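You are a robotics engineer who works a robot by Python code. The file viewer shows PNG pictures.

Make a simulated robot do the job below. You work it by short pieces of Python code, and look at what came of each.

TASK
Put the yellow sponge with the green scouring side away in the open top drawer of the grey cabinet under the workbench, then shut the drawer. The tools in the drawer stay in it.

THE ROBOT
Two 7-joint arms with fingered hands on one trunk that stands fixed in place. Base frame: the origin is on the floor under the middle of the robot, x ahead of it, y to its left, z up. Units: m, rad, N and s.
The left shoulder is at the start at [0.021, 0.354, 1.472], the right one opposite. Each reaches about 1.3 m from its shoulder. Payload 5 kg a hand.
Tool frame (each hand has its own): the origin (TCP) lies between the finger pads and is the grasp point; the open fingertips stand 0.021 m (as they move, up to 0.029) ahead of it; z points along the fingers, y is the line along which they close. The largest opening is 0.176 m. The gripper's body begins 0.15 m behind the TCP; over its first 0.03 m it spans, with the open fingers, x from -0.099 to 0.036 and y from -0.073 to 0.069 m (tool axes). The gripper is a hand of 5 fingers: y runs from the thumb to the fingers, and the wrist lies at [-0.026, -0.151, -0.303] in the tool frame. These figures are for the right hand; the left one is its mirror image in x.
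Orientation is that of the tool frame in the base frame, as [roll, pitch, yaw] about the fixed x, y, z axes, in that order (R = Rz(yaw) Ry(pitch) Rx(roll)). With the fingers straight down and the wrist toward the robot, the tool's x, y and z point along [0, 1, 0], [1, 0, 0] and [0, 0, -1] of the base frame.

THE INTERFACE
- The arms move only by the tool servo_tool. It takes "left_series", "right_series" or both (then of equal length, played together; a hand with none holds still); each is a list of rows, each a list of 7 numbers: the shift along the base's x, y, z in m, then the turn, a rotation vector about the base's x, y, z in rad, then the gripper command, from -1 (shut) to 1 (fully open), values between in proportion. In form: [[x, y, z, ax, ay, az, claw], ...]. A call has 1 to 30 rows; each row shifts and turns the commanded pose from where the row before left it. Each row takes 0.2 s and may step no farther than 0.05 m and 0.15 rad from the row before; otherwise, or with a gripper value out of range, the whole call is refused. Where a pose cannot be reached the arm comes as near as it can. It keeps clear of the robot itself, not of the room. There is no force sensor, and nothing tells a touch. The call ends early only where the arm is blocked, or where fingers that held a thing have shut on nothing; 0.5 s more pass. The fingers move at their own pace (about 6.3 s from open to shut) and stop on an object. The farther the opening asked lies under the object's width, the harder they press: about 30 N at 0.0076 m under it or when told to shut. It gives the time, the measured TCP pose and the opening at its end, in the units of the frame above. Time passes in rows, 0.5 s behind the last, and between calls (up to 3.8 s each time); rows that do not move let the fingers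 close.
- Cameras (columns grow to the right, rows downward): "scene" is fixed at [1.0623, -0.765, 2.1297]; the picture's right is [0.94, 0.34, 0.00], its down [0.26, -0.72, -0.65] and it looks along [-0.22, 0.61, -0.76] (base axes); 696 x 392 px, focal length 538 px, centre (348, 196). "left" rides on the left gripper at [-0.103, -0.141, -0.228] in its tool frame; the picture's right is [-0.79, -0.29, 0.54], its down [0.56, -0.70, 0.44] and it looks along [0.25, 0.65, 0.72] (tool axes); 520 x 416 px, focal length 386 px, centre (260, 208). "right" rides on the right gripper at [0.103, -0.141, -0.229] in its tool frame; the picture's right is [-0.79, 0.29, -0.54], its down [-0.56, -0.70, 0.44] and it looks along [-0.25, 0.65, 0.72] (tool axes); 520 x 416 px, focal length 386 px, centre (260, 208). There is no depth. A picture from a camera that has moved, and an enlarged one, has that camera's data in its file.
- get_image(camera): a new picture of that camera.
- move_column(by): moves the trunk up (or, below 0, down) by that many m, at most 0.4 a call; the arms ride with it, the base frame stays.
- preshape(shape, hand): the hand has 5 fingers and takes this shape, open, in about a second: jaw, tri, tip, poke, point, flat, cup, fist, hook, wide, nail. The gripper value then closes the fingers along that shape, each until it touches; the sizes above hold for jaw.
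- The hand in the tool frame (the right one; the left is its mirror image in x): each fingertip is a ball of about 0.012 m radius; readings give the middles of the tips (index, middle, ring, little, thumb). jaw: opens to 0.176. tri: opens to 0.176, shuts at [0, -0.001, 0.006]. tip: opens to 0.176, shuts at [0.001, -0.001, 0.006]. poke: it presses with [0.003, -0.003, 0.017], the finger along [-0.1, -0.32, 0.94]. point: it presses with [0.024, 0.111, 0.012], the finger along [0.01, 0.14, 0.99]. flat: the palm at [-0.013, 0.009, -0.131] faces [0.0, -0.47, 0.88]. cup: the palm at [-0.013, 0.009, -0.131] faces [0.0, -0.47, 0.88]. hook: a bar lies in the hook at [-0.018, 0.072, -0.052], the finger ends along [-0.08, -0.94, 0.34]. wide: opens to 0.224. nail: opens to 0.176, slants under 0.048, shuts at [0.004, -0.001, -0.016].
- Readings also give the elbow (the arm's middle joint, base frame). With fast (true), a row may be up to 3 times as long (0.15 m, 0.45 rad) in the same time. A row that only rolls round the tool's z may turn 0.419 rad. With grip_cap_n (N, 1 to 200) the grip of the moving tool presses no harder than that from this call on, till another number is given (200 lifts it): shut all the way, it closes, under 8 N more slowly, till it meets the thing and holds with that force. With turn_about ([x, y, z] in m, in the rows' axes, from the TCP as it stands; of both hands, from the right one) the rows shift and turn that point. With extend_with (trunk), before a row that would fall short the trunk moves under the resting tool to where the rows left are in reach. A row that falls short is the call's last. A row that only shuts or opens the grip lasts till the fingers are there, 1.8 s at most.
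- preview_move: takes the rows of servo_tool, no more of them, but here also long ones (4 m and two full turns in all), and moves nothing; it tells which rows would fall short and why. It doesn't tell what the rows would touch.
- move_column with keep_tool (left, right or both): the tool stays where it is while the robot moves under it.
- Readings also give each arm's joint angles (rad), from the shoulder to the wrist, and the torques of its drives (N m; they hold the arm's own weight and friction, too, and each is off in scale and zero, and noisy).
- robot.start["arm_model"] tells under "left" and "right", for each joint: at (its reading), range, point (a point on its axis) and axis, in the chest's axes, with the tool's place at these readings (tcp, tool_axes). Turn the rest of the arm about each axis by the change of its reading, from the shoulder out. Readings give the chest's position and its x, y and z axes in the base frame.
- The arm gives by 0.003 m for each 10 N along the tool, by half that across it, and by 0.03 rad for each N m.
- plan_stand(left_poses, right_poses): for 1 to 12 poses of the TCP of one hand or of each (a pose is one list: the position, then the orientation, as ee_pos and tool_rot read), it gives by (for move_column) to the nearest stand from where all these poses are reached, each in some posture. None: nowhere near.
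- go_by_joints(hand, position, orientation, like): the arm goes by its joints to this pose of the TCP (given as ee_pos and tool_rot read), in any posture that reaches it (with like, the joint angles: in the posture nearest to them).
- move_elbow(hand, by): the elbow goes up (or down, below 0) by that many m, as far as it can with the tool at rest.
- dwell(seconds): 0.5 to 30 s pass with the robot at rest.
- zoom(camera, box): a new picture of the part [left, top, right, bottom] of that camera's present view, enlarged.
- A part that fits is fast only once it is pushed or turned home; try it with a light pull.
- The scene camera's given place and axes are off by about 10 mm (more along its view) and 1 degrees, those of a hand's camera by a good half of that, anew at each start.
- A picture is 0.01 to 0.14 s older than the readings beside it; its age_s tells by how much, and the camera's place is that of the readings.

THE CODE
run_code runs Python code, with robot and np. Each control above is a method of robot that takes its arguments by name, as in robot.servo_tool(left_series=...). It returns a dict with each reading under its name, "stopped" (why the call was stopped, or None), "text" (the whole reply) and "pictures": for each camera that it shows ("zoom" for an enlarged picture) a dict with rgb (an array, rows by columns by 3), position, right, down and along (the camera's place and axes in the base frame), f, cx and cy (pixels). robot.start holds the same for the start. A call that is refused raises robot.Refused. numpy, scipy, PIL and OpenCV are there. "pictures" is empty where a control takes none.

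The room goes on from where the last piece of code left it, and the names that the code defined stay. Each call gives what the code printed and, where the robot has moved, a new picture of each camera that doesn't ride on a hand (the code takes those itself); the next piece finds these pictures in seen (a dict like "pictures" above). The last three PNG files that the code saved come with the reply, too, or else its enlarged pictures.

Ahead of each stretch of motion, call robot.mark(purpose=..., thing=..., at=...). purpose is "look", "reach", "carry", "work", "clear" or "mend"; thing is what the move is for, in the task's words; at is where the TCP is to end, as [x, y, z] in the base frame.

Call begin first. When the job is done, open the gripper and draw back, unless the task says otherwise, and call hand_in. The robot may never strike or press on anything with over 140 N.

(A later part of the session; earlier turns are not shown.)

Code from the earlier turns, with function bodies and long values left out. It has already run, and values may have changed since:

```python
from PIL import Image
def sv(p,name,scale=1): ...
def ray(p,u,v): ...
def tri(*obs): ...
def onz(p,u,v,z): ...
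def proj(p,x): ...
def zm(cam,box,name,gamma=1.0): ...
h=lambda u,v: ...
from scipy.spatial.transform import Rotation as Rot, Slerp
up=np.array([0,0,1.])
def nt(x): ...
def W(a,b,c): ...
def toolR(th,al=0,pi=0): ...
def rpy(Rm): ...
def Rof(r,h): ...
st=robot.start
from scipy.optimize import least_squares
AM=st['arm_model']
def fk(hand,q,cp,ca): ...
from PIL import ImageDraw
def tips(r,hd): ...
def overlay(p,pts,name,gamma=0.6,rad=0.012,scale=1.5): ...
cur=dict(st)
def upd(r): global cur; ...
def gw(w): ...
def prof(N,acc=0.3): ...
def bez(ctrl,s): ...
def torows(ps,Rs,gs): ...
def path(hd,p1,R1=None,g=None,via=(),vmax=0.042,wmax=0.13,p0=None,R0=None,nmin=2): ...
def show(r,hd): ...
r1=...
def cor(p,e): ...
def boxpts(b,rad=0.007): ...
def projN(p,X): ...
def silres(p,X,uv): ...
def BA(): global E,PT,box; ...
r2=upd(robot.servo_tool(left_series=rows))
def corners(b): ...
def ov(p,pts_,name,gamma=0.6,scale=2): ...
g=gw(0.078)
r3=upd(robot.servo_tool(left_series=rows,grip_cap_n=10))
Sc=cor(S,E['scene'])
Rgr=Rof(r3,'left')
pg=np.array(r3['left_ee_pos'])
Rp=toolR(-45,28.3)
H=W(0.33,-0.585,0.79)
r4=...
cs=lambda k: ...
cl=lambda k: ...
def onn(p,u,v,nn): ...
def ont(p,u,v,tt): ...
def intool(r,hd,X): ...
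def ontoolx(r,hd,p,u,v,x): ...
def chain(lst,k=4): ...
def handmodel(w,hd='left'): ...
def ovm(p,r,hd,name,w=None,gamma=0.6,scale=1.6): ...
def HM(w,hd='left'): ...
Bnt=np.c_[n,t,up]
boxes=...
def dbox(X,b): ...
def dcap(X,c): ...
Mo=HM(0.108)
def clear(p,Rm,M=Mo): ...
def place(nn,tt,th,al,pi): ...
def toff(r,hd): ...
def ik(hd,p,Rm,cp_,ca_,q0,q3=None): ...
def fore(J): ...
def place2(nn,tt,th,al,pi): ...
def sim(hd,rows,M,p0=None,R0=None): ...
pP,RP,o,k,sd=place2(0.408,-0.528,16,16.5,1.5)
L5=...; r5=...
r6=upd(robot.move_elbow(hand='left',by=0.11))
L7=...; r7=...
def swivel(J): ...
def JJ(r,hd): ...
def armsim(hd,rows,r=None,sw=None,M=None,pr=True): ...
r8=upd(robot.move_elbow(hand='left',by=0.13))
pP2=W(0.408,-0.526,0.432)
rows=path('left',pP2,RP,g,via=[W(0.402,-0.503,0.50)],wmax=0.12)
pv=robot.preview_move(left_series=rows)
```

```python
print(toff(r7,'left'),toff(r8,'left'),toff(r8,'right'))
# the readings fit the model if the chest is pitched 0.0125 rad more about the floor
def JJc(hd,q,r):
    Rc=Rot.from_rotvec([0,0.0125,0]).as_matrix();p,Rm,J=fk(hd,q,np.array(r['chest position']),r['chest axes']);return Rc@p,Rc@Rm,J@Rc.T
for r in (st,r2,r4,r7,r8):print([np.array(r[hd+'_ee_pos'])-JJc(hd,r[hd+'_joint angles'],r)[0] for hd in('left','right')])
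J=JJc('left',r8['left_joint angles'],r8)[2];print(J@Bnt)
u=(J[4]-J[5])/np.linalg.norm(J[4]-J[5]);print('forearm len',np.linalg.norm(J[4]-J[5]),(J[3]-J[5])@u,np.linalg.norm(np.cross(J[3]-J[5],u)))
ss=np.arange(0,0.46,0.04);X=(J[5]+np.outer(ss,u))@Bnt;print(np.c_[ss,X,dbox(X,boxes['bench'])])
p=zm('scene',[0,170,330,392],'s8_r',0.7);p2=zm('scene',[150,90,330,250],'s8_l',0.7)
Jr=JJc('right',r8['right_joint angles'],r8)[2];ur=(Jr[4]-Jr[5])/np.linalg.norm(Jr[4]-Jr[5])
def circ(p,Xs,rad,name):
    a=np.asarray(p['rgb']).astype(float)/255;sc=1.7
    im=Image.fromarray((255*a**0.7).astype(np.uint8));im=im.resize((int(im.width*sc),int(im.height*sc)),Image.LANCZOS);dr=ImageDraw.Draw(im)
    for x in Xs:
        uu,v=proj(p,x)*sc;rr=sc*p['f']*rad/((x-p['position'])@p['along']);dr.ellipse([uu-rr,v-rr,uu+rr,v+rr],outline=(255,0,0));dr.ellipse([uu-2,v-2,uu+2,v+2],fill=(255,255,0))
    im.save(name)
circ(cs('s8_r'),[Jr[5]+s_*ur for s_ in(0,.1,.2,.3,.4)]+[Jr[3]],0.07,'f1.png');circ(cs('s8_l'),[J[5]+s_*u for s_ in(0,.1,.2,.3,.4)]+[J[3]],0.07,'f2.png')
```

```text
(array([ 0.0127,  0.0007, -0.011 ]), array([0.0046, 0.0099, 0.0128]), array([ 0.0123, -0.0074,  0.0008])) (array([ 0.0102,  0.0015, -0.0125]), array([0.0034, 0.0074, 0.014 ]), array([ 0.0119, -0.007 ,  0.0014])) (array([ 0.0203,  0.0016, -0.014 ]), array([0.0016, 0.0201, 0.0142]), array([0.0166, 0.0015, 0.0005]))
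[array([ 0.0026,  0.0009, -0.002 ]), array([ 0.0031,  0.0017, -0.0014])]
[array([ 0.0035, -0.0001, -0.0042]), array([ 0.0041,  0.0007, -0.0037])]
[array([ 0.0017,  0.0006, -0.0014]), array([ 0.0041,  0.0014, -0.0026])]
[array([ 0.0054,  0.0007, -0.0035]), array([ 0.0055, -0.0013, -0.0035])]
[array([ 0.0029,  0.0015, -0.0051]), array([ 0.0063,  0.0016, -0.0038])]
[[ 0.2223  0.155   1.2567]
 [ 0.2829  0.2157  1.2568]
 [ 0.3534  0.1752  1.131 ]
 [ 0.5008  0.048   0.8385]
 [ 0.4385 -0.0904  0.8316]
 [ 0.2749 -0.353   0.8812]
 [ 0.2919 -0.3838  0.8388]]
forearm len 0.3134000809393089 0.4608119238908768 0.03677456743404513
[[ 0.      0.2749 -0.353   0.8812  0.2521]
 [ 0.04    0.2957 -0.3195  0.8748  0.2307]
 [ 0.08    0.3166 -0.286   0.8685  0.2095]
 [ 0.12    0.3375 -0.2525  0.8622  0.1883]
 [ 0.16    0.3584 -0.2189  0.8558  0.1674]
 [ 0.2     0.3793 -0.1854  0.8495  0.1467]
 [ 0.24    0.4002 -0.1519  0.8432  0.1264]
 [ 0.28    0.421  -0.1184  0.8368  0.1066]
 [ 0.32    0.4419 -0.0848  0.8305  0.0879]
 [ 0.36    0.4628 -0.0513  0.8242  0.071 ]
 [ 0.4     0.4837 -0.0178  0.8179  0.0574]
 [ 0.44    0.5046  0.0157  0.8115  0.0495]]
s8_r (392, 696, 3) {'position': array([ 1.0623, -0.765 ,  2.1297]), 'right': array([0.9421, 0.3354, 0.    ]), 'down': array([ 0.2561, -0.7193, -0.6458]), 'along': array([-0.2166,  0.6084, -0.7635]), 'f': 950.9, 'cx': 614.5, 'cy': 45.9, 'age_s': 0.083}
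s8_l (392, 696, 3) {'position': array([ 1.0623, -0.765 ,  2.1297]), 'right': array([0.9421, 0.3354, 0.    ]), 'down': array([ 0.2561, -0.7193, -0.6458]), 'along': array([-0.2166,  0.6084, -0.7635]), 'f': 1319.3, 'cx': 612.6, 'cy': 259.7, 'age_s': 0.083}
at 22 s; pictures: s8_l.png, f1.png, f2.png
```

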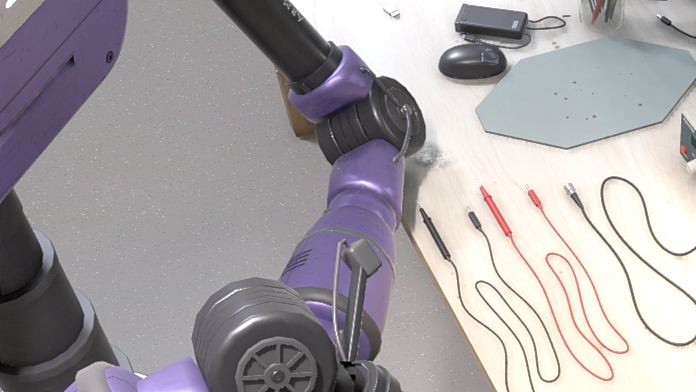

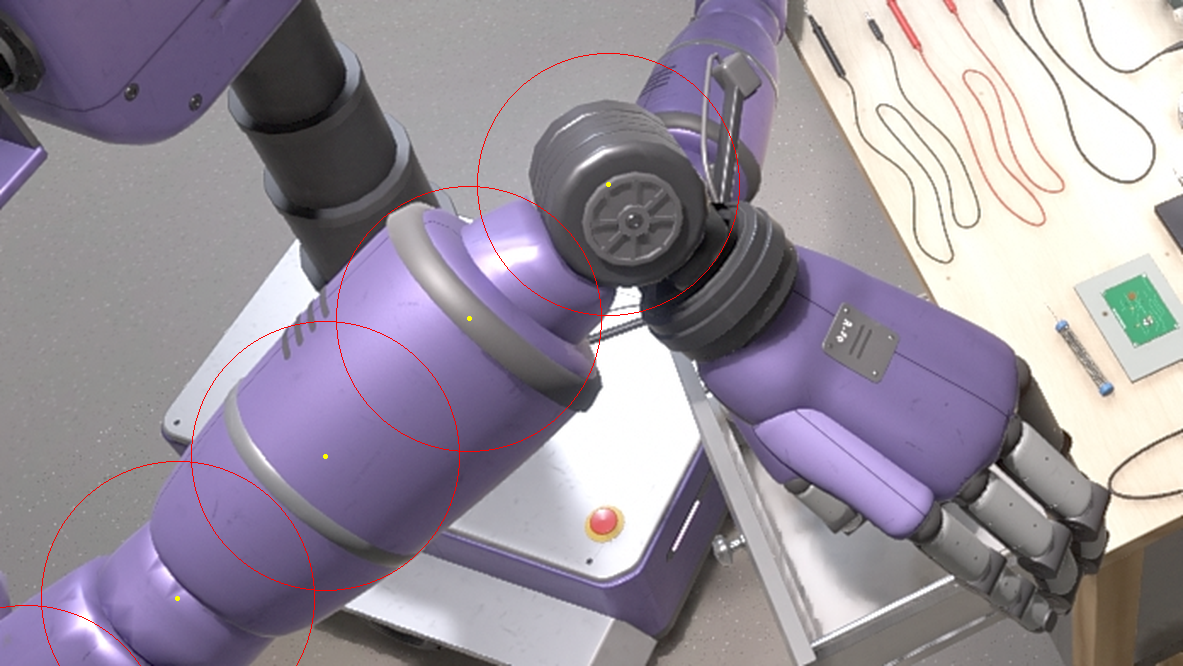

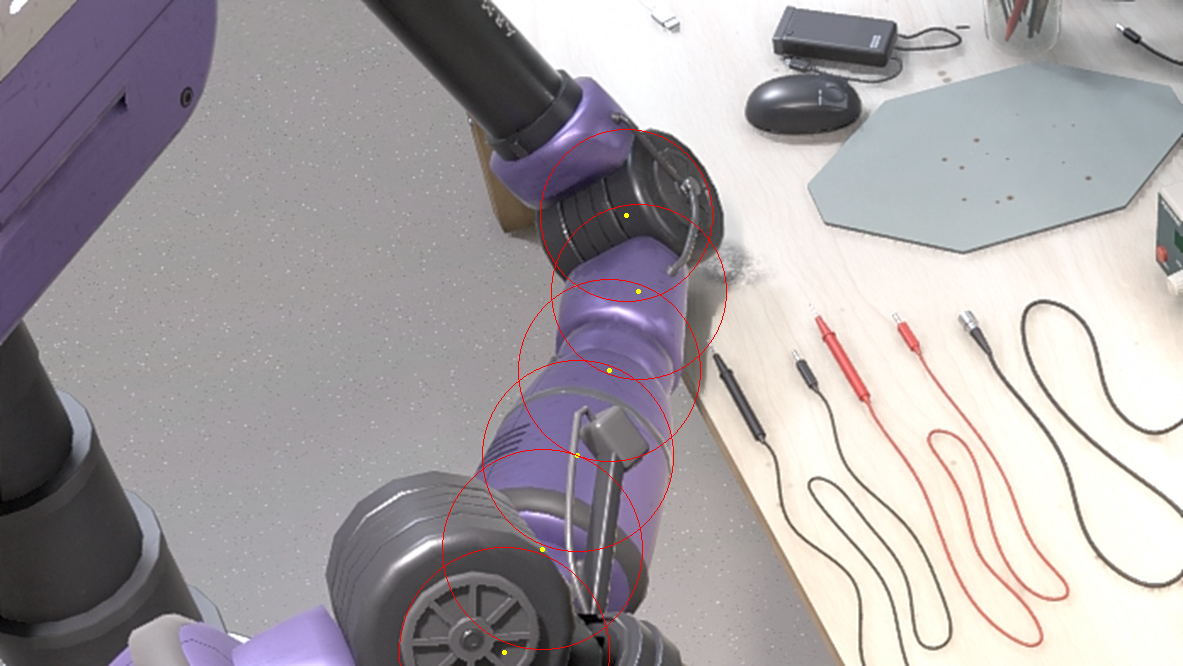

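```python
Rc=Rot.from_rotvec([0,0.015,0]).as_matrix()
def fore(J):
    J=J@Rc.T;u=(J[4]-J[5])/np.linalg.norm(J[4]-J[5]);ss=np.array([0,.05,.1,.15,.2,.25,.3,.35,.38,.41])
    X=np.vstack([J[5]+np.outer(ss,u),J[3]])@Bnt
    return (dbox(X,boxes['bench'])-np.array([.065,.06,.073,.07,.07,.065,.052,.056,.056,.054,.07])).min()
print('now',fore(JJ(cur,'left')),fore(JJ(r7,'left')))
from scipy.interpolate import PchipInterpolator
def tap(Rm):
    so=least_squares(lambda x:Rot.from_matrix(toolR(*x)@Rm.T).as_rotvec(),[0,10,0]);return so.x
def keyrows(hd,keys,g):
    k0=np.r_[0,nt(cur[hd+'_ee_pos']),tap(Rof(cur,hd))];K=np.vstack([k0,keys]);N=int(K[-1,0])
    K=np.vstack([np.r_[-1,K[0,1:]],K,np.r_[N+1,K[-1,1:]]])
    V=PchipInterpolator(K[:,0],K[:,1:])(np.arange(N+1))
    return torows([W(*v[:3]) for v in V],[toolR(*v[3:]) for v in V],g if isinstance(g,list) else [g]*N)
rows=keyrows('left',[[3,0.362,-0.512,0.582,-24,15.5,0],[6,0.376,-0.515,0.555,-8,16,0.5],[9,0.395,-0.517,0.50,7,16.3,1],[11,0.404,-0.522,0.46,13.5,16.5,1.4],[14,0.408,-0.526,0.432,16,16.5,1.5]],g)
for sw in [None,41,55,25]:
    print(sw);armsim('left',rows,sw=sw,M=HM(0.085))
print(robot.preview_move(left_series=rows)['text'],np.linalg.norm(np.array(rows)[:,3:6],axis=1).max())
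```

```text
now -0.00019953126142707722 -0.0017690137039627907
None
[ 0.358 -0.498  0.579] [ 0.63  0.12 -1.28  1.7  -0.02 -1.41  0.66] sw 40 el [0.49 0.05 0.84] fore 0.001 lim 0.52 [('front', 0.047)]
[ 0.36  -0.507  0.581] [ 0.63  0.08 -1.27  1.67 -0.05 -1.45  0.71] sw 39 el [0.47 0.03 0.84] fore 0.005 lim 0.48 [('front', 0.045)]
[ 0.362 -0.512  0.582] [ 0.63  0.05 -1.25  1.63 -0.09 -1.5   0.76] sw 37 el [0.46 0.02 0.84] fore 0.009 lim 0.45 [('front', 0.043)]
[ 0.365 -0.513  0.578] [ 0.62  0.02 -1.24  1.59 -0.13 -1.54  0.82] sw 36 el [0.45 0.01 0.84] fore 0.013 lim 0.42 [('front', 0.04)]
[ 0.37  -0.514  0.567] [ 0.61 -0.01 -1.23  1.54 -0.17 -1.57  0.89] sw 34 el [0.43 0.01 0.84] fore 0.02 lim 0.39 [('front', 0.036)]
[ 0.376 -0.515  0.555] [ 0.6  -0.05 -1.22  1.48 -0.21 -1.59  0.95] sw 33 el [ 0.42 -0.    0.84] fore 0.029 lim 0.36 [('front', 0.032)]
[ 0.382 -0.516  0.54 ] [ 0.59 -0.08 -1.21  1.41 -0.24 -1.61  1.02] sw 32 el [ 0.4  -0.01  0.84] fore 0.039 lim 0.32 [('front', 0.028)]
[ 0.389 -0.516  0.52 ] [ 0.58 -0.11 -1.19  1.33 -0.27 -1.61  1.09] sw 30 el [ 0.39 -0.02  0.84] fore 0.05 lim 0.29 [('front', 0.025)]
[ 0.395 -0.517  0.5  ] [ 0.58 -0.14 -1.18  1.25 -0.29 -1.61  1.16] sw 29 el [ 0.38 -0.02  0.84] fore 0.062 lim 0.26 [('front', 0.024)]
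[ 0.4   -0.519  0.478] [ 0.58 -0.18 -1.17  1.15 -0.31 -1.59  1.22] sw 28 el [ 0.36 -0.04  0.84] fore 0.075 lim 0.23 [('front', 0.025)]
[ 0.404 -0.522  0.46 ] [ 0.58 -0.21 -1.16  1.06 -0.32 -1.56  1.27] sw 28 el [ 0.35 -0.05  0.85] fore 0.086 lim 0.2 [('rwall', 0.023)]
[ 0.406 -0.524  0.447] [ 0.58 -0.23 -1.16  1.01 -0.33 -1.54  1.3 ] sw 27 el [ 0.35 -0.05  0.85] fore 0.093 lim 0.18 [('rwall', 0.02)]
[ 0.407 -0.525  0.436] [ 0.59 -0.24 -1.15  0.96 -0.33 -1.52  1.32] sw 27 el [ 0.34 -0.06  0.85] fore 0.097 lim 0.16 [('rwall', 0.018)]
[ 0.408 -0.526  0.432] [ 0.59 -0.25 -1.15  0.94 -0.33 -1.51  1.33] sw 27 el [ 0.34 -0.06  0.85] fore 0.099 lim 0.15 [('rwall', 0.016)]
41
[ 0.358 -0.498  0.579] [ 0.64  0.12 -1.29  1.7  -0.02 -1.41  0.67] sw 41 el [0.49 0.05 0.84] fore 0.003 lim 0.52 [('front', 0.047)]
[ 0.36  -0.507  0.581] [ 0.66  0.09 -1.29  1.67 -0.03 -1.45  0.74] sw 41 el [0.48 0.03 0.85] fore 0.008 lim 0.49 [('front', 0.045)]
[ 0.362 -0.512  0.582] [ 0.67  0.06 -1.3   1.63 -0.05 -1.5   0.81] sw 41 el [0.48 0.02 0.85] fore 0.013 lim 0.46 [('front', 0.043)]
[ 0.365 -0.513  0.578] [ 0.68  0.03 -1.31  1.59 -0.07 -1.54  0.88] sw 41 el [0.47 0.   0.85] fore 0.017 lim 0.44 [('front', 0.04)]
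[ 0.37  -0.514  0.567] [ 0.68  0.01 -1.32  1.54 -0.09 -1.58  0.97] sw 41 el [ 0.46 -0.01  0.86] fore 0.021 lim 0.41 [('front', 0.036)]
[ 0.376 -0.515  0.555] [ 0.68 -0.02 -1.33  1.48 -0.11 -1.61  1.05] sw 41 el [ 0.45 -0.02  0.86] fore 0.025 lim 0.38 [('front', 0.032)]
[ 0.382 -0.516  0.54 ] [ 0.69 -0.05 -1.33  1.41 -0.11 -1.63  1.13] sw 41 el [ 0.44 -0.02  0.86] fore 0.03 lim 0.35 [('front', 0.028)]
[ 0.389 -0.516  0.52 ] [ 0.69 -0.08 -1.34  1.33 -0.12 -1.64  1.21] sw 41 el [ 0.43 -0.03  0.86] fore 0.036 lim 0.33 [('front', 0.025)]
[ 0.395 -0.517  0.5  ] [ 0.69 -0.11 -1.34  1.25 -0.12 -1.63  1.28] sw 41 el [ 0.42 -0.04  0.86] fore 0.043 lim 0.3 [('front', 0.024)]
[ 0.4   -0.519  0.478] [ 0.69 -0.14 -1.34  1.15 -0.12 -1.62  1.34] sw 41 el [ 0.41 -0.05  0.87] fore 0.051 lim 0.26 [('front', 0.025)]
[ 0.404 -0.522  0.46 ] [ 0.69 -0.17 -1.34  1.06 -0.12 -1.59  1.39] sw 41 el [ 0.39 -0.06  0.87] fore 0.06 lim 0.23 [('rwall', 0.023)]
[ 0.406 -0.524  0.447] [ 0.69 -0.19 -1.34  1.01 -0.12 -1.57  1.41] sw 41 el [ 0.39 -0.07  0.87] fore 0.065 lim 0.21 [('rwall', 0.02)]
[ 0.407 -0.525  0.436] [ 0.69 -0.21 -1.34  0.96 -0.12 -1.55  1.43] sw 41 el [ 0.38 -0.07  0.87] fore 0.071 lim 0.19 [('rwall', 0.018)]
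[ 0.408 -0.526  0.432] [ 0.69 -0.22 -1.34  0.94 -0.12 -1.54  1.44] sw 41 el [ 0.38 -0.08  0.87] fore 0.073 lim 0.19 [('rwall', 0.016)]
55
[ 0.358 -0.498  0.579] [ 0.82  0.16 -1.48  1.7   0.11 -1.4   0.87] sw 55 el [0.54 0.01 0.9 ] fore 0.049 lim 0.56 [('front', 0.047)]
[ 0.36  -0.507  0.581] [ 0.83  0.12 -1.48  1.67  0.1  -1.45  0.93] sw 55 el [ 0.54 -0.    0.9 ] fore 0.052 lim 0.52 [('front', 0.045)]
[ 0.362 -0.512  0.582] [ 0.84  0.09 -1.49  1.63  0.1  -1.5   0.99] sw 55 el [ 0.53 -0.02  0.9 ] fore 0.055 lim 0.49 [('front', 0.043)]
[ 0.365 -0.513  0.578] [ 0.84  0.06 -1.49  1.59  0.09 -1.54  1.06] sw 55 el [ 0.52 -0.03  0.9 ] fore 0.055 lim 0.46 [('front', 0.04)]
[ 0.37  -0.514  0.567] [ 0.84  0.03 -1.5   1.54  0.08 -1.58  1.14] sw 55 el [ 0.51 -0.04  0.9 ] fore 0.054 lim 0.43 [('front', 0.036)]
[ 0.376 -0.515  0.555] [ 0.84  0.   -1.51  1.48  0.08 -1.61  1.22] sw 55 el [ 0.5  -0.05  0.9 ] fore 0.052 lim 0.4 [('front', 0.032)]
[ 0.382 -0.516  0.54 ] [ 0.84 -0.02 -1.52  1.41  0.08 -1.63  1.29] sw 55 el [ 0.48 -0.05  0.9 ] fore 0.052 lim 0.38 [('front', 0.028)]
[ 0.389 -0.516  0.52 ] [ 0.83 -0.06 -1.52  1.33  0.08 -1.64  1.37] sw 55 el [ 0.47 -0.06  0.9 ] fore 0.05 lim 0.35 [('front', 0.025)]
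[ 0.395 -0.517  0.5  ] [ 0.82 -0.09 -1.53  1.25  0.08 -1.63  1.43] sw 55 el [ 0.46 -0.07  0.9 ] fore 0.051 lim 0.31 [('front', 0.024)]
[ 0.4   -0.519  0.478] [ 0.82 -0.12 -1.53  1.15  0.09 -1.62  1.48] sw 55 el [ 0.44 -0.08  0.9 ] fore 0.054 lim 0.28 [('front', 0.025)]
[ 0.404 -0.522  0.46 ] [ 0.81 -0.15 -1.54  1.06  0.09 -1.59  1.51] sw 55 el [ 0.43 -0.09  0.9 ] fore 0.058 lim 0.25 [('rwall', 0.023)]
[ 0.406 -0.524  0.447] [ 0.8  -0.18 -1.54  1.01  0.09 -1.57  1.53] sw 55 el [ 0.42 -0.09  0.9 ] fore 0.062 lim 0.23 [('rwall', 0.02)]
[ 0.407 -0.525  0.436] [ 0.8  -0.19 -1.54  0.96  0.09 -1.55  1.55] sw 55 el [ 0.41 -0.1   0.9 ] fore 0.065 lim 0.21 [('rwall', 0.018)]
[ 0.408 -0.526  0.432] [ 0.8  -0.2  -1.54  0.94  0.09 -1.54  1.55] sw 55 el [ 0.4 -0.1  0.9] fore 0.067 lim 0.2 [('rwall', 0.016)]
25
[ 0.358 -0.498  0.579] [ 0.45  0.05 -1.08  1.7  -0.15 -1.39  0.45] sw 25 el [0.41 0.07 0.8 ] fore 0.014 lim 0.45 [('front', 0.047)]
[ 0.36  -0.507  0.581] [ 0.47  0.02 -1.09  1.67 -0.19 -1.43  0.53] sw 25 el [0.41 0.06 0.81] fore 0.021 lim 0.42 [('front', 0.045)]
[ 0.362 -0.512  0.582] [ 0.49 -0.01 -1.1   1.63 -0.22 -1.47  0.6 ] sw 25 el [0.4  0.04 0.81] fore 0.028 lim 0.39 [('front', 0.043)]
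[ 0.365 -0.513  0.578] [ 0.5  -0.03 -1.11  1.59 -0.25 -1.51  0.68] sw 25 el [0.4  0.03 0.81] fore 0.034 lim 0.37 [('front', 0.04)]
[ 0.37  -0.514  0.567] [ 0.51 -0.06 -1.11  1.54 -0.28 -1.54  0.77] sw 25 el [0.39 0.02 0.82] fore 0.041 lim 0.34 [('front', 0.036)]
[ 0.376 -0.515  0.555] [ 0.51 -0.08 -1.12  1.48 -0.31 -1.57  0.86] sw 25 el [0.38 0.01 0.82] fore 0.048 lim 0.32 [('front', 0.032)]
[ 0.382 -0.516  0.54 ] [ 0.52 -0.11 -1.12  1.41 -0.33 -1.59  0.95] sw 25 el [0.38 0.   0.82] fore 0.055 lim 0.3 [('front', 0.028)]
[ 0.389 -0.516  0.52 ] [ 0.53 -0.13 -1.13  1.33 -0.34 -1.6   1.04] sw 25 el [ 0.37 -0.01  0.83] fore 0.064 lim 0.27 [('front', 0.025)]
[ 0.395 -0.517  0.5  ] [ 0.54 -0.16 -1.13  1.25 -0.35 -1.59  1.11] sw 25 el [ 0.36 -0.02  0.83] fore 0.072 lim 0.24 [('front', 0.024)]
[ 0.4   -0.519  0.478] [ 0.55 -0.19 -1.12  1.15 -0.36 -1.58  1.19] sw 25 el [ 0.35 -0.03  0.84] fore 0.082 lim 0.21 [('front', 0.025)]
[ 0.404 -0.522  0.46 ] [ 0.56 -0.22 -1.12  1.06 -0.36 -1.56  1.24] sw 25 el [ 0.35 -0.04  0.84] fore 0.092 lim 0.19 [('rwall', 0.023)]
[ 0.406 -0.524  0.447] [ 0.56 -0.23 -1.12  1.01 -0.36 -1.53  1.28] sw 25 el [ 0.34 -0.05  0.85] fore 0.098 lim 0.17 [('rwall', 0.02)]
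[ 0.407 -0.525  0.436] [ 0.57 -0.25 -1.12  0.96 -0.36 -1.51  1.3 ] sw 25 el [ 0.34 -0.06  0.85] fore 0.103 lim 0.15 [('rwall', 0.018)]
[ 0.408 -0.526  0.432] [ 0.57 -0.26 -1.12  0.94 -0.36 -1.5   1.31] sw 25 el [ 0.33 -0.06  0.85] fore 0.105 lim 0.15 [('rwall', 0.016)]
every row is in reach
left fingertips at the last pose, as now bent (base frame): [[0.712, -0.077, 0.424], [0.704, -0.05, 0.432], [0.691, -0.027, 0.447], [0.688, -0.007, 0.475], [0.611, -0.096, 0.426]] 0.09683889297619935
at 22 s; pictures: scene
```

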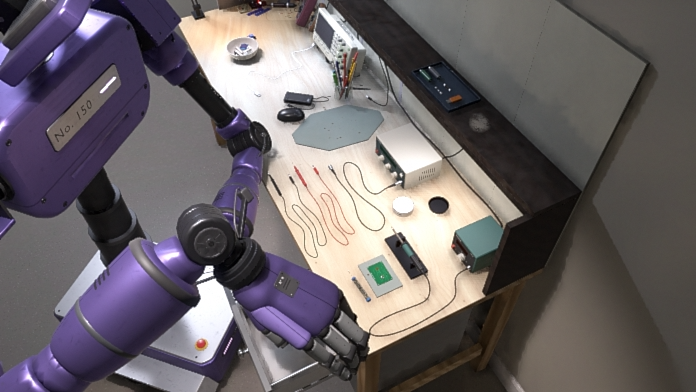

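```python
robot.mark(purpose='carry',thing='yellow sponge',at=[float(v) for v in pP2])
r9=upd(robot.servo_tool(left_series=rows));show(r9,'left');print(swivel(JJ(r9,'left')),fore(JJ(r9,'left')),nt(r9['left_elbow']),tap(Rof(r9,'left')))
L9=robot.get_image(camera='left')['pictures']['left']
ov(cor(L9,E['left']),[W(0.251,tt,0.594) for tt in np.arange(-0.677,-0.3,0.03)],'l9.png',0.7)
R9=robot.get_image(camera='right')['pictures']['right'];ov(R9,[],'r9.png',0.8,1.3)
zm('scene',[170,230,400,392],'s9',0.7)
```

```text
stopped None clock 24.7
left ee_pos [0.6623, -0.0841, 0.4315]
left tool_rot [3.116, -0.287, 1.851]
left width 0.0746
left fingertips [[-0.0099, 0.05, 0.0072], [0.0192, 0.0485, 0.0069], [0.0474, 0.0432, 0.0001], [0.0754, 0.0468, -0.0204], [0.0006, -0.0537, 0.0045]]
left joint angles [0.764, -0.199, -1.492, 0.944, 0.017, -1.541, 1.529]
left joint torques [41.12, -42.5, 6.7, 15.58, -4.07, -1.93, 0.42]
left elbow [0.3485, 0.2177, 0.8878]
nt [ 0.4088 -0.5278  0.4315] chest [0.0339, 0.0, 1.2555] [0.997, 0.0, -0.0776] [-0.414, 0.387]
51.11885820939515 0.06290801572460392 [ 0.4004 -0.0925  0.8878] [16.0545 16.4439  1.4664]
s9 (392, 696, 3) {'position': array([ 1.0623, -0.765 ,  2.1297]), 'right': array([0.9421, 0.3354, 0.    ]), 'down': array([ 0.2561, -0.7193, -0.6458]), 'along': array([-0.2166,  0.6084, -0.7635]), 'f': 1303.1, 'cx': 500.4, 'cy': -82.3, 'age_s': 0.053}
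at 25 s; pictures: scene, l9.png, r9.png, s9.png
```

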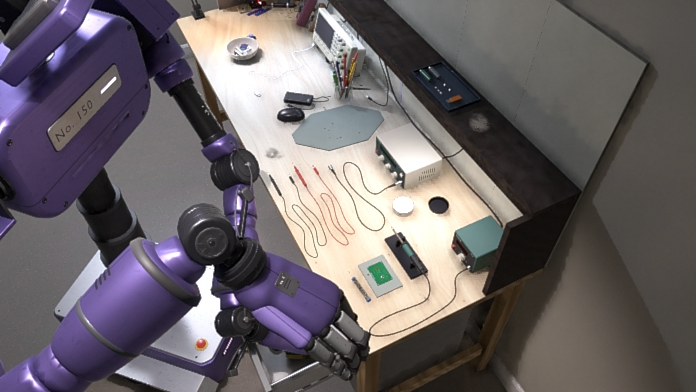

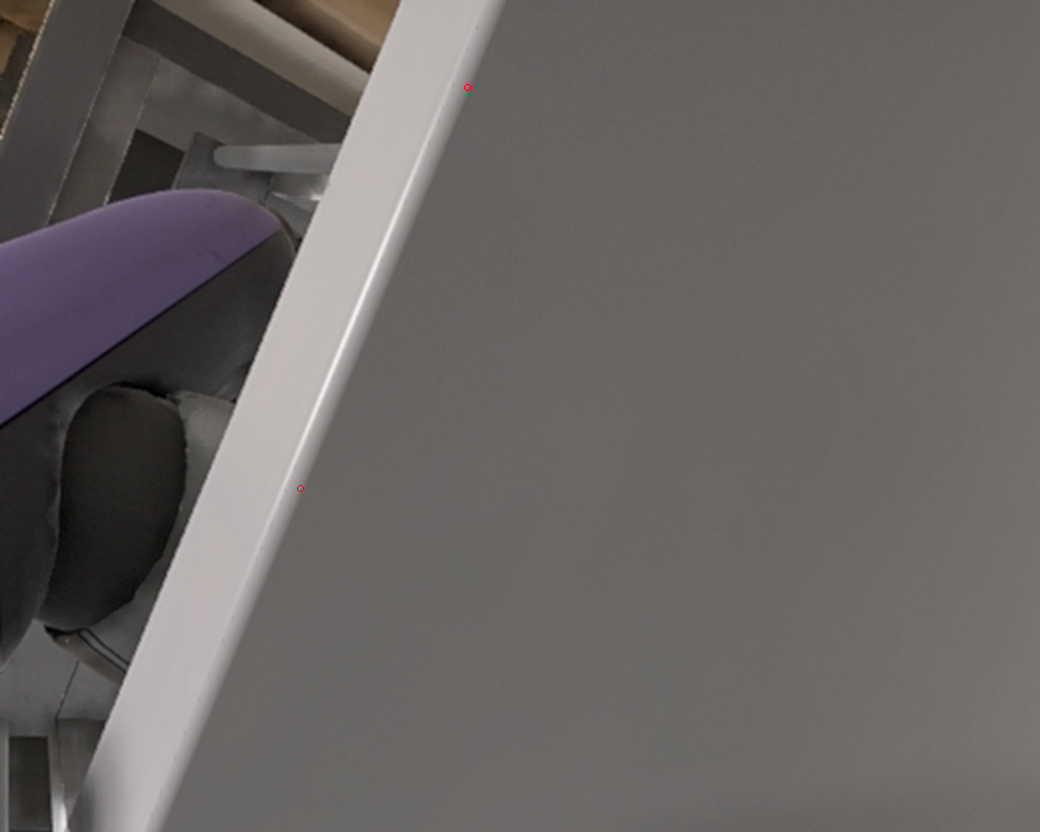

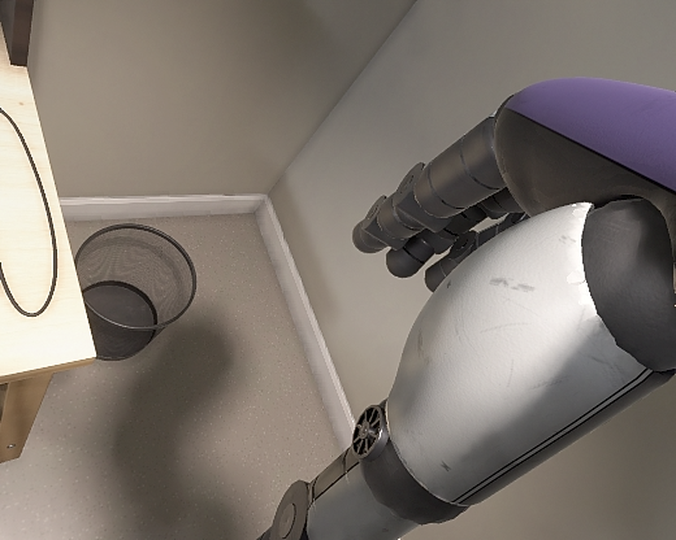

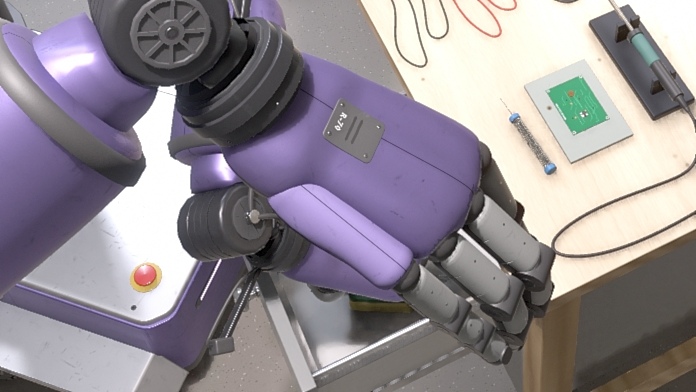

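```python
o,dd=ray(Sc,152,297);print('column foot',[o+dd*(z-o[2])/dd[2] for z in(0.2,0.25,0.3)],'base corner',[onz(Sc,215,365,z) for z in(0.2,0.25,0.3)],[nt(onz(Sc,250,290,z)) for z in(0.2,0.25,0.3)])
print('pens',nt(onz(Sc,343,95,0.762)),'mouse',nt(onz(Sc,291,115,0.78)),'scope',nt(onz(Sc,345,80,0.78)))
go=gw(0.114)
keysL=[[2,0.406,-0.525,0.455,15,16.5,1.4],[4,0.396,-0.521,0.505,9,16.3,1],[6,0.380,-0.524,0.57,0,16,0.5],[8,0.360,-0.524,0.65,-6,15,0],[11,0.345,-0.51,0.78,-8,12,0],[14,0.35,-0.47,0.905,-8,8,0],[17,0.385,-0.385,1.0,-8,4,0],[21,0.43,-0.29,1.05,-8,0,0]]
rowsL=keyrows('left',keysL,go)
print(np.linalg.norm(np.array(rowsL)[:,:3],axis=1).max())
for sw in [50,38]:
    print(sw);armsim('left',rowsL,sw=sw,M=HM(0.114))
print(robot.preview_move(left_series=rowsL)['text'])
pr=np.array(cur['right_ee_pos'])
for pi in [35,45,55]:
    Rq=toolR(45,0,pi);tip=Rq@np.array(cur['right_fingertips'][1])
    A0=W(0.251-0.0125-0.035,-0.55,0.545)-tip;A1=W(0.549-0.0125+0.015,-0.55,0.545)-tip
    rr=path('right',A0,Rq,1,via=[W(0.10,-0.68,0.8)],vmax=0.047)
    print(pi,nt(A0),len(rr),robot.preview_move(right_series=rr+[list((A1-A0)/4)+[0,0,0,1]]*4)['text'])
```

```text
column foot [array([-0.0414,  0.025 ,  0.2   ]), array([-0.0126,  0.0047,  0.25  ]), array([ 0.0162, -0.0155,  0.3   ])] base corner [array([ 0.3313, -0.1513,  0.2   ]), array([ 0.3503, -0.167 ,  0.25  ]), array([ 0.3694, -0.1827,  0.3   ])] [array([ 0.3513, -0.1027,  0.2   ]), array([ 0.3478, -0.1335,  0.25  ]), array([ 0.3444, -0.1642,  0.3   ])]
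pens [0.935  0.2037 0.762 ] mouse [0.703  0.1699 0.78  ] scope [0.9734 0.2624 0.78  ]
0.04785068098345823
50
[ 0.408 -0.527  0.439] [ 0.76 -0.19 -1.47  0.97  0.02 -1.56  1.5 ] sw 50 el [ 0.4  -0.09  0.89] fore 0.061 lim 0.21 [('rwall', 0.017)]
[ 0.406 -0.525  0.455] [ 0.77 -0.17 -1.47  1.03  0.02 -1.59  1.49] sw 50 el [ 0.41 -0.08  0.89] fore 0.057 lim 0.23 [('rwall', 0.02)]
[ 0.402 -0.523  0.477] [ 0.77 -0.14 -1.46  1.12  0.02 -1.63  1.45] sw 50 el [ 0.43 -0.07  0.89] fore 0.05 lim 0.26 [('rwall', 0.024)]
[ 0.396 -0.521  0.505] [ 0.78 -0.1  -1.45  1.23  0.02 -1.66  1.39] sw 50 el [ 0.44 -0.07  0.89] fore 0.046 lim 0.3 [('front', 0.025)]
[ 0.389 -0.523  0.536] [ 0.8  -0.07 -1.44  1.33  0.02 -1.68  1.32] sw 50 el [ 0.46 -0.06  0.89] fore 0.046 lim 0.33 [('front', 0.027)]
[ 0.38  -0.524  0.57 ] [ 0.81 -0.05 -1.43  1.42  0.04 -1.7   1.25] sw 50 el [ 0.47 -0.06  0.9 ] fore 0.05 lim 0.3 [('front', 0.031)]
[ 0.369 -0.524  0.609] [ 0.83 -0.03 -1.42  1.52  0.06 -1.74  1.19] sw 50 el [ 0.48 -0.06  0.9 ] fore 0.06 lim 0.27 [('bench', 0.031)]
[ 0.36  -0.524  0.65 ] [ 0.86 -0.03 -1.39  1.59  0.09 -1.78  1.15] sw 50 el [ 0.49 -0.06  0.91] fore 0.073 lim 0.22 [('bench', 0.031)]
[ 0.353 -0.522  0.693] [ 0.89 -0.03 -1.37  1.66  0.12 -1.84  1.13] sw 50 el [ 0.5  -0.07  0.92] fore 0.085 lim 0.17 [('bench', 0.035)]
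[ 0.347 -0.517  0.737] [ 0.92 -0.02 -1.34  1.74  0.15 -1.9   1.12] sw 50 el [ 0.51 -0.08  0.93] fore 0.097 lim 0.11 [('bench', 0.042)]
[ 0.345 -0.51   0.78 ] [ 0.95 -0.02 -1.3   1.8   0.19 -1.96  1.11] sw 50 el [ 0.52 -0.08  0.95] fore 0.11 lim 0.05 [('bench', 0.065)]
[ 0.346 -0.501  0.823] [ 0.98 -0.02 -1.26  1.87  0.24 -2.01  1.11] sw 50 el [ 0.53 -0.09  0.96] fore 0.123 lim -0.01 [('bench', 0.088)]
[ 0.347 -0.487  0.866] [ 1.01 -0.01 -1.21  1.94  0.29 -2.07  1.12] sw 50 el [ 0.54 -0.09  0.98] fore 0.138 lim -0.07 [('bench', 0.119)]
[ 0.35  -0.47   0.905] [ 1.04  0.   -1.17  2.    0.34 -2.13  1.13] sw 50 el [ 0.55 -0.1   0.99] fore 0.151 lim -0.12 [('bench', 0.151)]
[ 0.358 -0.446  0.942] [ 1.07  0.03 -1.12  2.08  0.4  -2.19  1.15] sw 50 el [ 0.56 -0.09  1.  ] fore 0.164 lim -0.18 [('bench', 0.181)]
[ 0.371 -0.415  0.975] [ 1.1   0.06 -1.06  2.17  0.48 -2.24  1.17] sw 50 el [ 0.58 -0.08  1.02] fore 0.177 lim -0.23 [('bench', 0.206)]
[ 0.385 -0.385  1.   ] [ 1.12  0.11 -1.    2.24  0.55 -2.28  1.19] sw 50 el [ 0.6  -0.07  1.03] fore 0.187 lim -0.27 [('bench', 0.226)]
[ 0.398 -0.356  1.018] [ 1.13  0.15 -0.95  2.31  0.63 -2.3   1.22] sw 50 el [ 0.62 -0.05  1.03] fore 0.195 lim -0.3 [('bench', 0.241)]
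[ 0.413 -0.325  1.034] [ 1.14  0.21 -0.89  2.38  0.72 -2.32  1.25] sw 50 el [ 0.64 -0.03  1.04] fore 0.203 lim -0.31 [('bench', 0.254)]
[ 0.425 -0.3    1.046] [ 1.15  0.26 -0.84  2.43  0.8  -2.32  1.28] sw 50 el [ 0.66 -0.02  1.05] fore 0.21 lim -0.31 [('bench', 0.265)]
[ 0.43 -0.29  1.05] [ 1.15  0.28 -0.82  2.45  0.83 -2.32  1.29] sw 50 el [ 0.67 -0.01  1.05] fore 0.214 lim -0.31 [('bench', 0.269)]
38
[ 0.408 -0.527  0.439] [ 0.67 -0.21 -1.3   0.97 -0.17 -1.55  1.4 ] sw 38 el [ 0.37 -0.07  0.87] fore 0.071 lim 0.19 [('rwall', 0.017)]
[ 0.406 -0.525  0.455] [ 0.67 -0.19 -1.3   1.03 -0.16 -1.58  1.38] sw 38 el [ 0.38 -0.06  0.86] fore 0.066 lim 0.21 [('rwall', 0.02)]
[ 0.402 -0.523  0.477] [ 0.67 -0.16 -1.3   1.12 -0.16 -1.62  1.33] sw 38 el [ 0.39 -0.05  0.86] fore 0.057 lim 0.24 [('rwall', 0.024)]
[ 0.396 -0.521  0.505] [ 0.67 -0.13 -1.29  1.23 -0.16 -1.65  1.27] sw 38 el [ 0.41 -0.04  0.86] fore 0.048 lim 0.28 [('front', 0.025)]
[ 0.389 -0.523  0.536] [ 0.67 -0.1  -1.29  1.33 -0.15 -1.67  1.19] sw 38 el [ 0.42 -0.04  0.86] fore 0.042 lim 0.3 [('front', 0.027)]
[ 0.38  -0.524  0.57 ] [ 0.68 -0.08 -1.28  1.42 -0.14 -1.7   1.11] sw 38 el [ 0.43 -0.03  0.86] fore 0.039 lim 0.31 [('front', 0.031)]
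[ 0.369 -0.524  0.609] [ 0.7  -0.07 -1.26  1.52 -0.11 -1.73  1.04] sw 38 el [ 0.44 -0.04  0.86] fore 0.038 lim 0.27 [('bench', 0.031)]
[ 0.36  -0.524  0.65 ] [ 0.72 -0.06 -1.25  1.59 -0.09 -1.78  1.  ] sw 38 el [ 0.45 -0.04  0.87] fore 0.041 lim 0.22 [('bench', 0.031)]
[ 0.353 -0.522  0.693] [ 0.74 -0.07 -1.23  1.66 -0.06 -1.84  0.97] sw 38 el [ 0.45 -0.05  0.88] fore 0.046 lim 0.16 [('bench', 0.035)]
[ 0.347 -0.517  0.737] [ 0.77 -0.07 -1.2   1.74 -0.03 -1.91  0.95] sw 38 el [ 0.46 -0.06  0.89] fore 0.053 lim 0.1 [('bench', 0.042)]
[ 0.345 -0.51   0.78 ] [ 0.8  -0.07 -1.17  1.8  -0.   -1.97  0.93] sw 38 el [ 0.47 -0.07  0.9 ] fore 0.062 lim 0.04 [('bench', 0.065)]
[ 0.346 -0.501  0.823] [ 0.83 -0.08 -1.13  1.87  0.04 -2.04  0.92] sw 38 el [ 0.47 -0.07  0.91] fore 0.073 lim -0.03 [('bench', 0.088)]
[ 0.347 -0.487  0.866] [ 0.86 -0.08 -1.09  1.94  0.08 -2.11  0.92] sw 38 el [ 0.48 -0.08  0.92] fore 0.084 lim -0.1 [('bench', 0.119)]
[ 0.35  -0.47   0.905] [ 0.89 -0.07 -1.05  2.    0.12 -2.17  0.92] sw 38 el [ 0.49 -0.09  0.93] fore 0.096 lim -0.17 [('bench', 0.151)]
[ 0.358 -0.446  0.942] [ 0.92 -0.06 -1.    2.08  0.17 -2.24  0.92] sw 38 el [ 0.5  -0.09  0.95] fore 0.107 lim -0.23 [('bench', 0.181)]
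[ 0.371 -0.415  0.975] [ 0.95 -0.03 -0.94  2.17  0.24 -2.31  0.93] sw 38 el [ 0.52 -0.09  0.96] fore 0.118 lim -0.3 [('bench', 0.206)]
[ 0.385 -0.385  1.   ] [ 0.97 -0.   -0.89  2.24  0.31 -2.36  0.95] sw 38 el [ 0.54 -0.08  0.97] fore 0.127 lim -0.35 [('bench', 0.226)]
[ 0.398 -0.356  1.018] [ 0.98  0.04 -0.84  2.31  0.39 -2.4   0.98] sw 38 el [ 0.56 -0.07  0.97] fore 0.135 lim -0.39 [('bench', 0.241)]
[ 0.413 -0.325  1.034] [ 1.    0.08 -0.78  2.38  0.49 -2.43  1.01] sw 38 el [ 0.58 -0.06  0.98] fore 0.143 lim -0.42 [('bench', 0.254)]
[ 0.425 -0.3    1.046] [ 1.01  0.12 -0.73  2.43  0.58 -2.45  1.05] sw 38 el [ 0.6  -0.04  0.99] fore 0.15 lim -0.44 [('bench', 0.265)]
[ 0.43 -0.29  1.05] [ 1.02  0.14 -0.71  2.45  0.62 -2.45  1.06] sw 38 el [ 0.61 -0.04  0.99] fore 0.153 lim -0.45 [('bench', 0.269)]
every row is in reach
left fingertips at the last pose, as now bent (base frame): [[0.557, 0.083, 1.044], [0.56, 0.112, 1.044], [0.558, 0.142, 1.051], [0.566, 0.168, 1.072], [0.455, 0.108, 1.046]]
35 [ 0.1172 -0.5309  0.4931] 21 right hand would fall short: row 25 (row 25: the arm would meet the other arm; short by 0.046 m and 0.0 rad; the last pose is in reach with the trunk moved by 0.05 m; with extend_with the robot looks for a place from which the rows are in reach)
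right fingertips at the last pose, as now bent (base frame): [[0.757, 0.021, 0.546], [0.778, 0.0, 0.545], [0.797, -0.022, 0.552], [0.801, -0.056, 0.576], [0.648, -0.104, 0.432]]
45 [ 0.1275 -0.5309  0.4789] 21 every row is in reach
right fingertips at the last pose, as now bent (base frame): [[0.757, 0.021, 0.546], [0.778, 0.0, 0.545], [0.796, -0.023, 0.551], [0.797, -0.06, 0.572], [0.663, -0.088, 0.405]]
55 [ 0.1401 -0.5309  0.4667] 21 every row is in reach
right fingertips at the last pose, as now bent (base frame): [[0.757, 0.021, 0.546], [0.778, 0.001, 0.545], [0.795, -0.024, 0.55], [0.795, -0.063, 0.566], [0.682, -0.069, 0.382]]
at 25 s; pictures: scene
```

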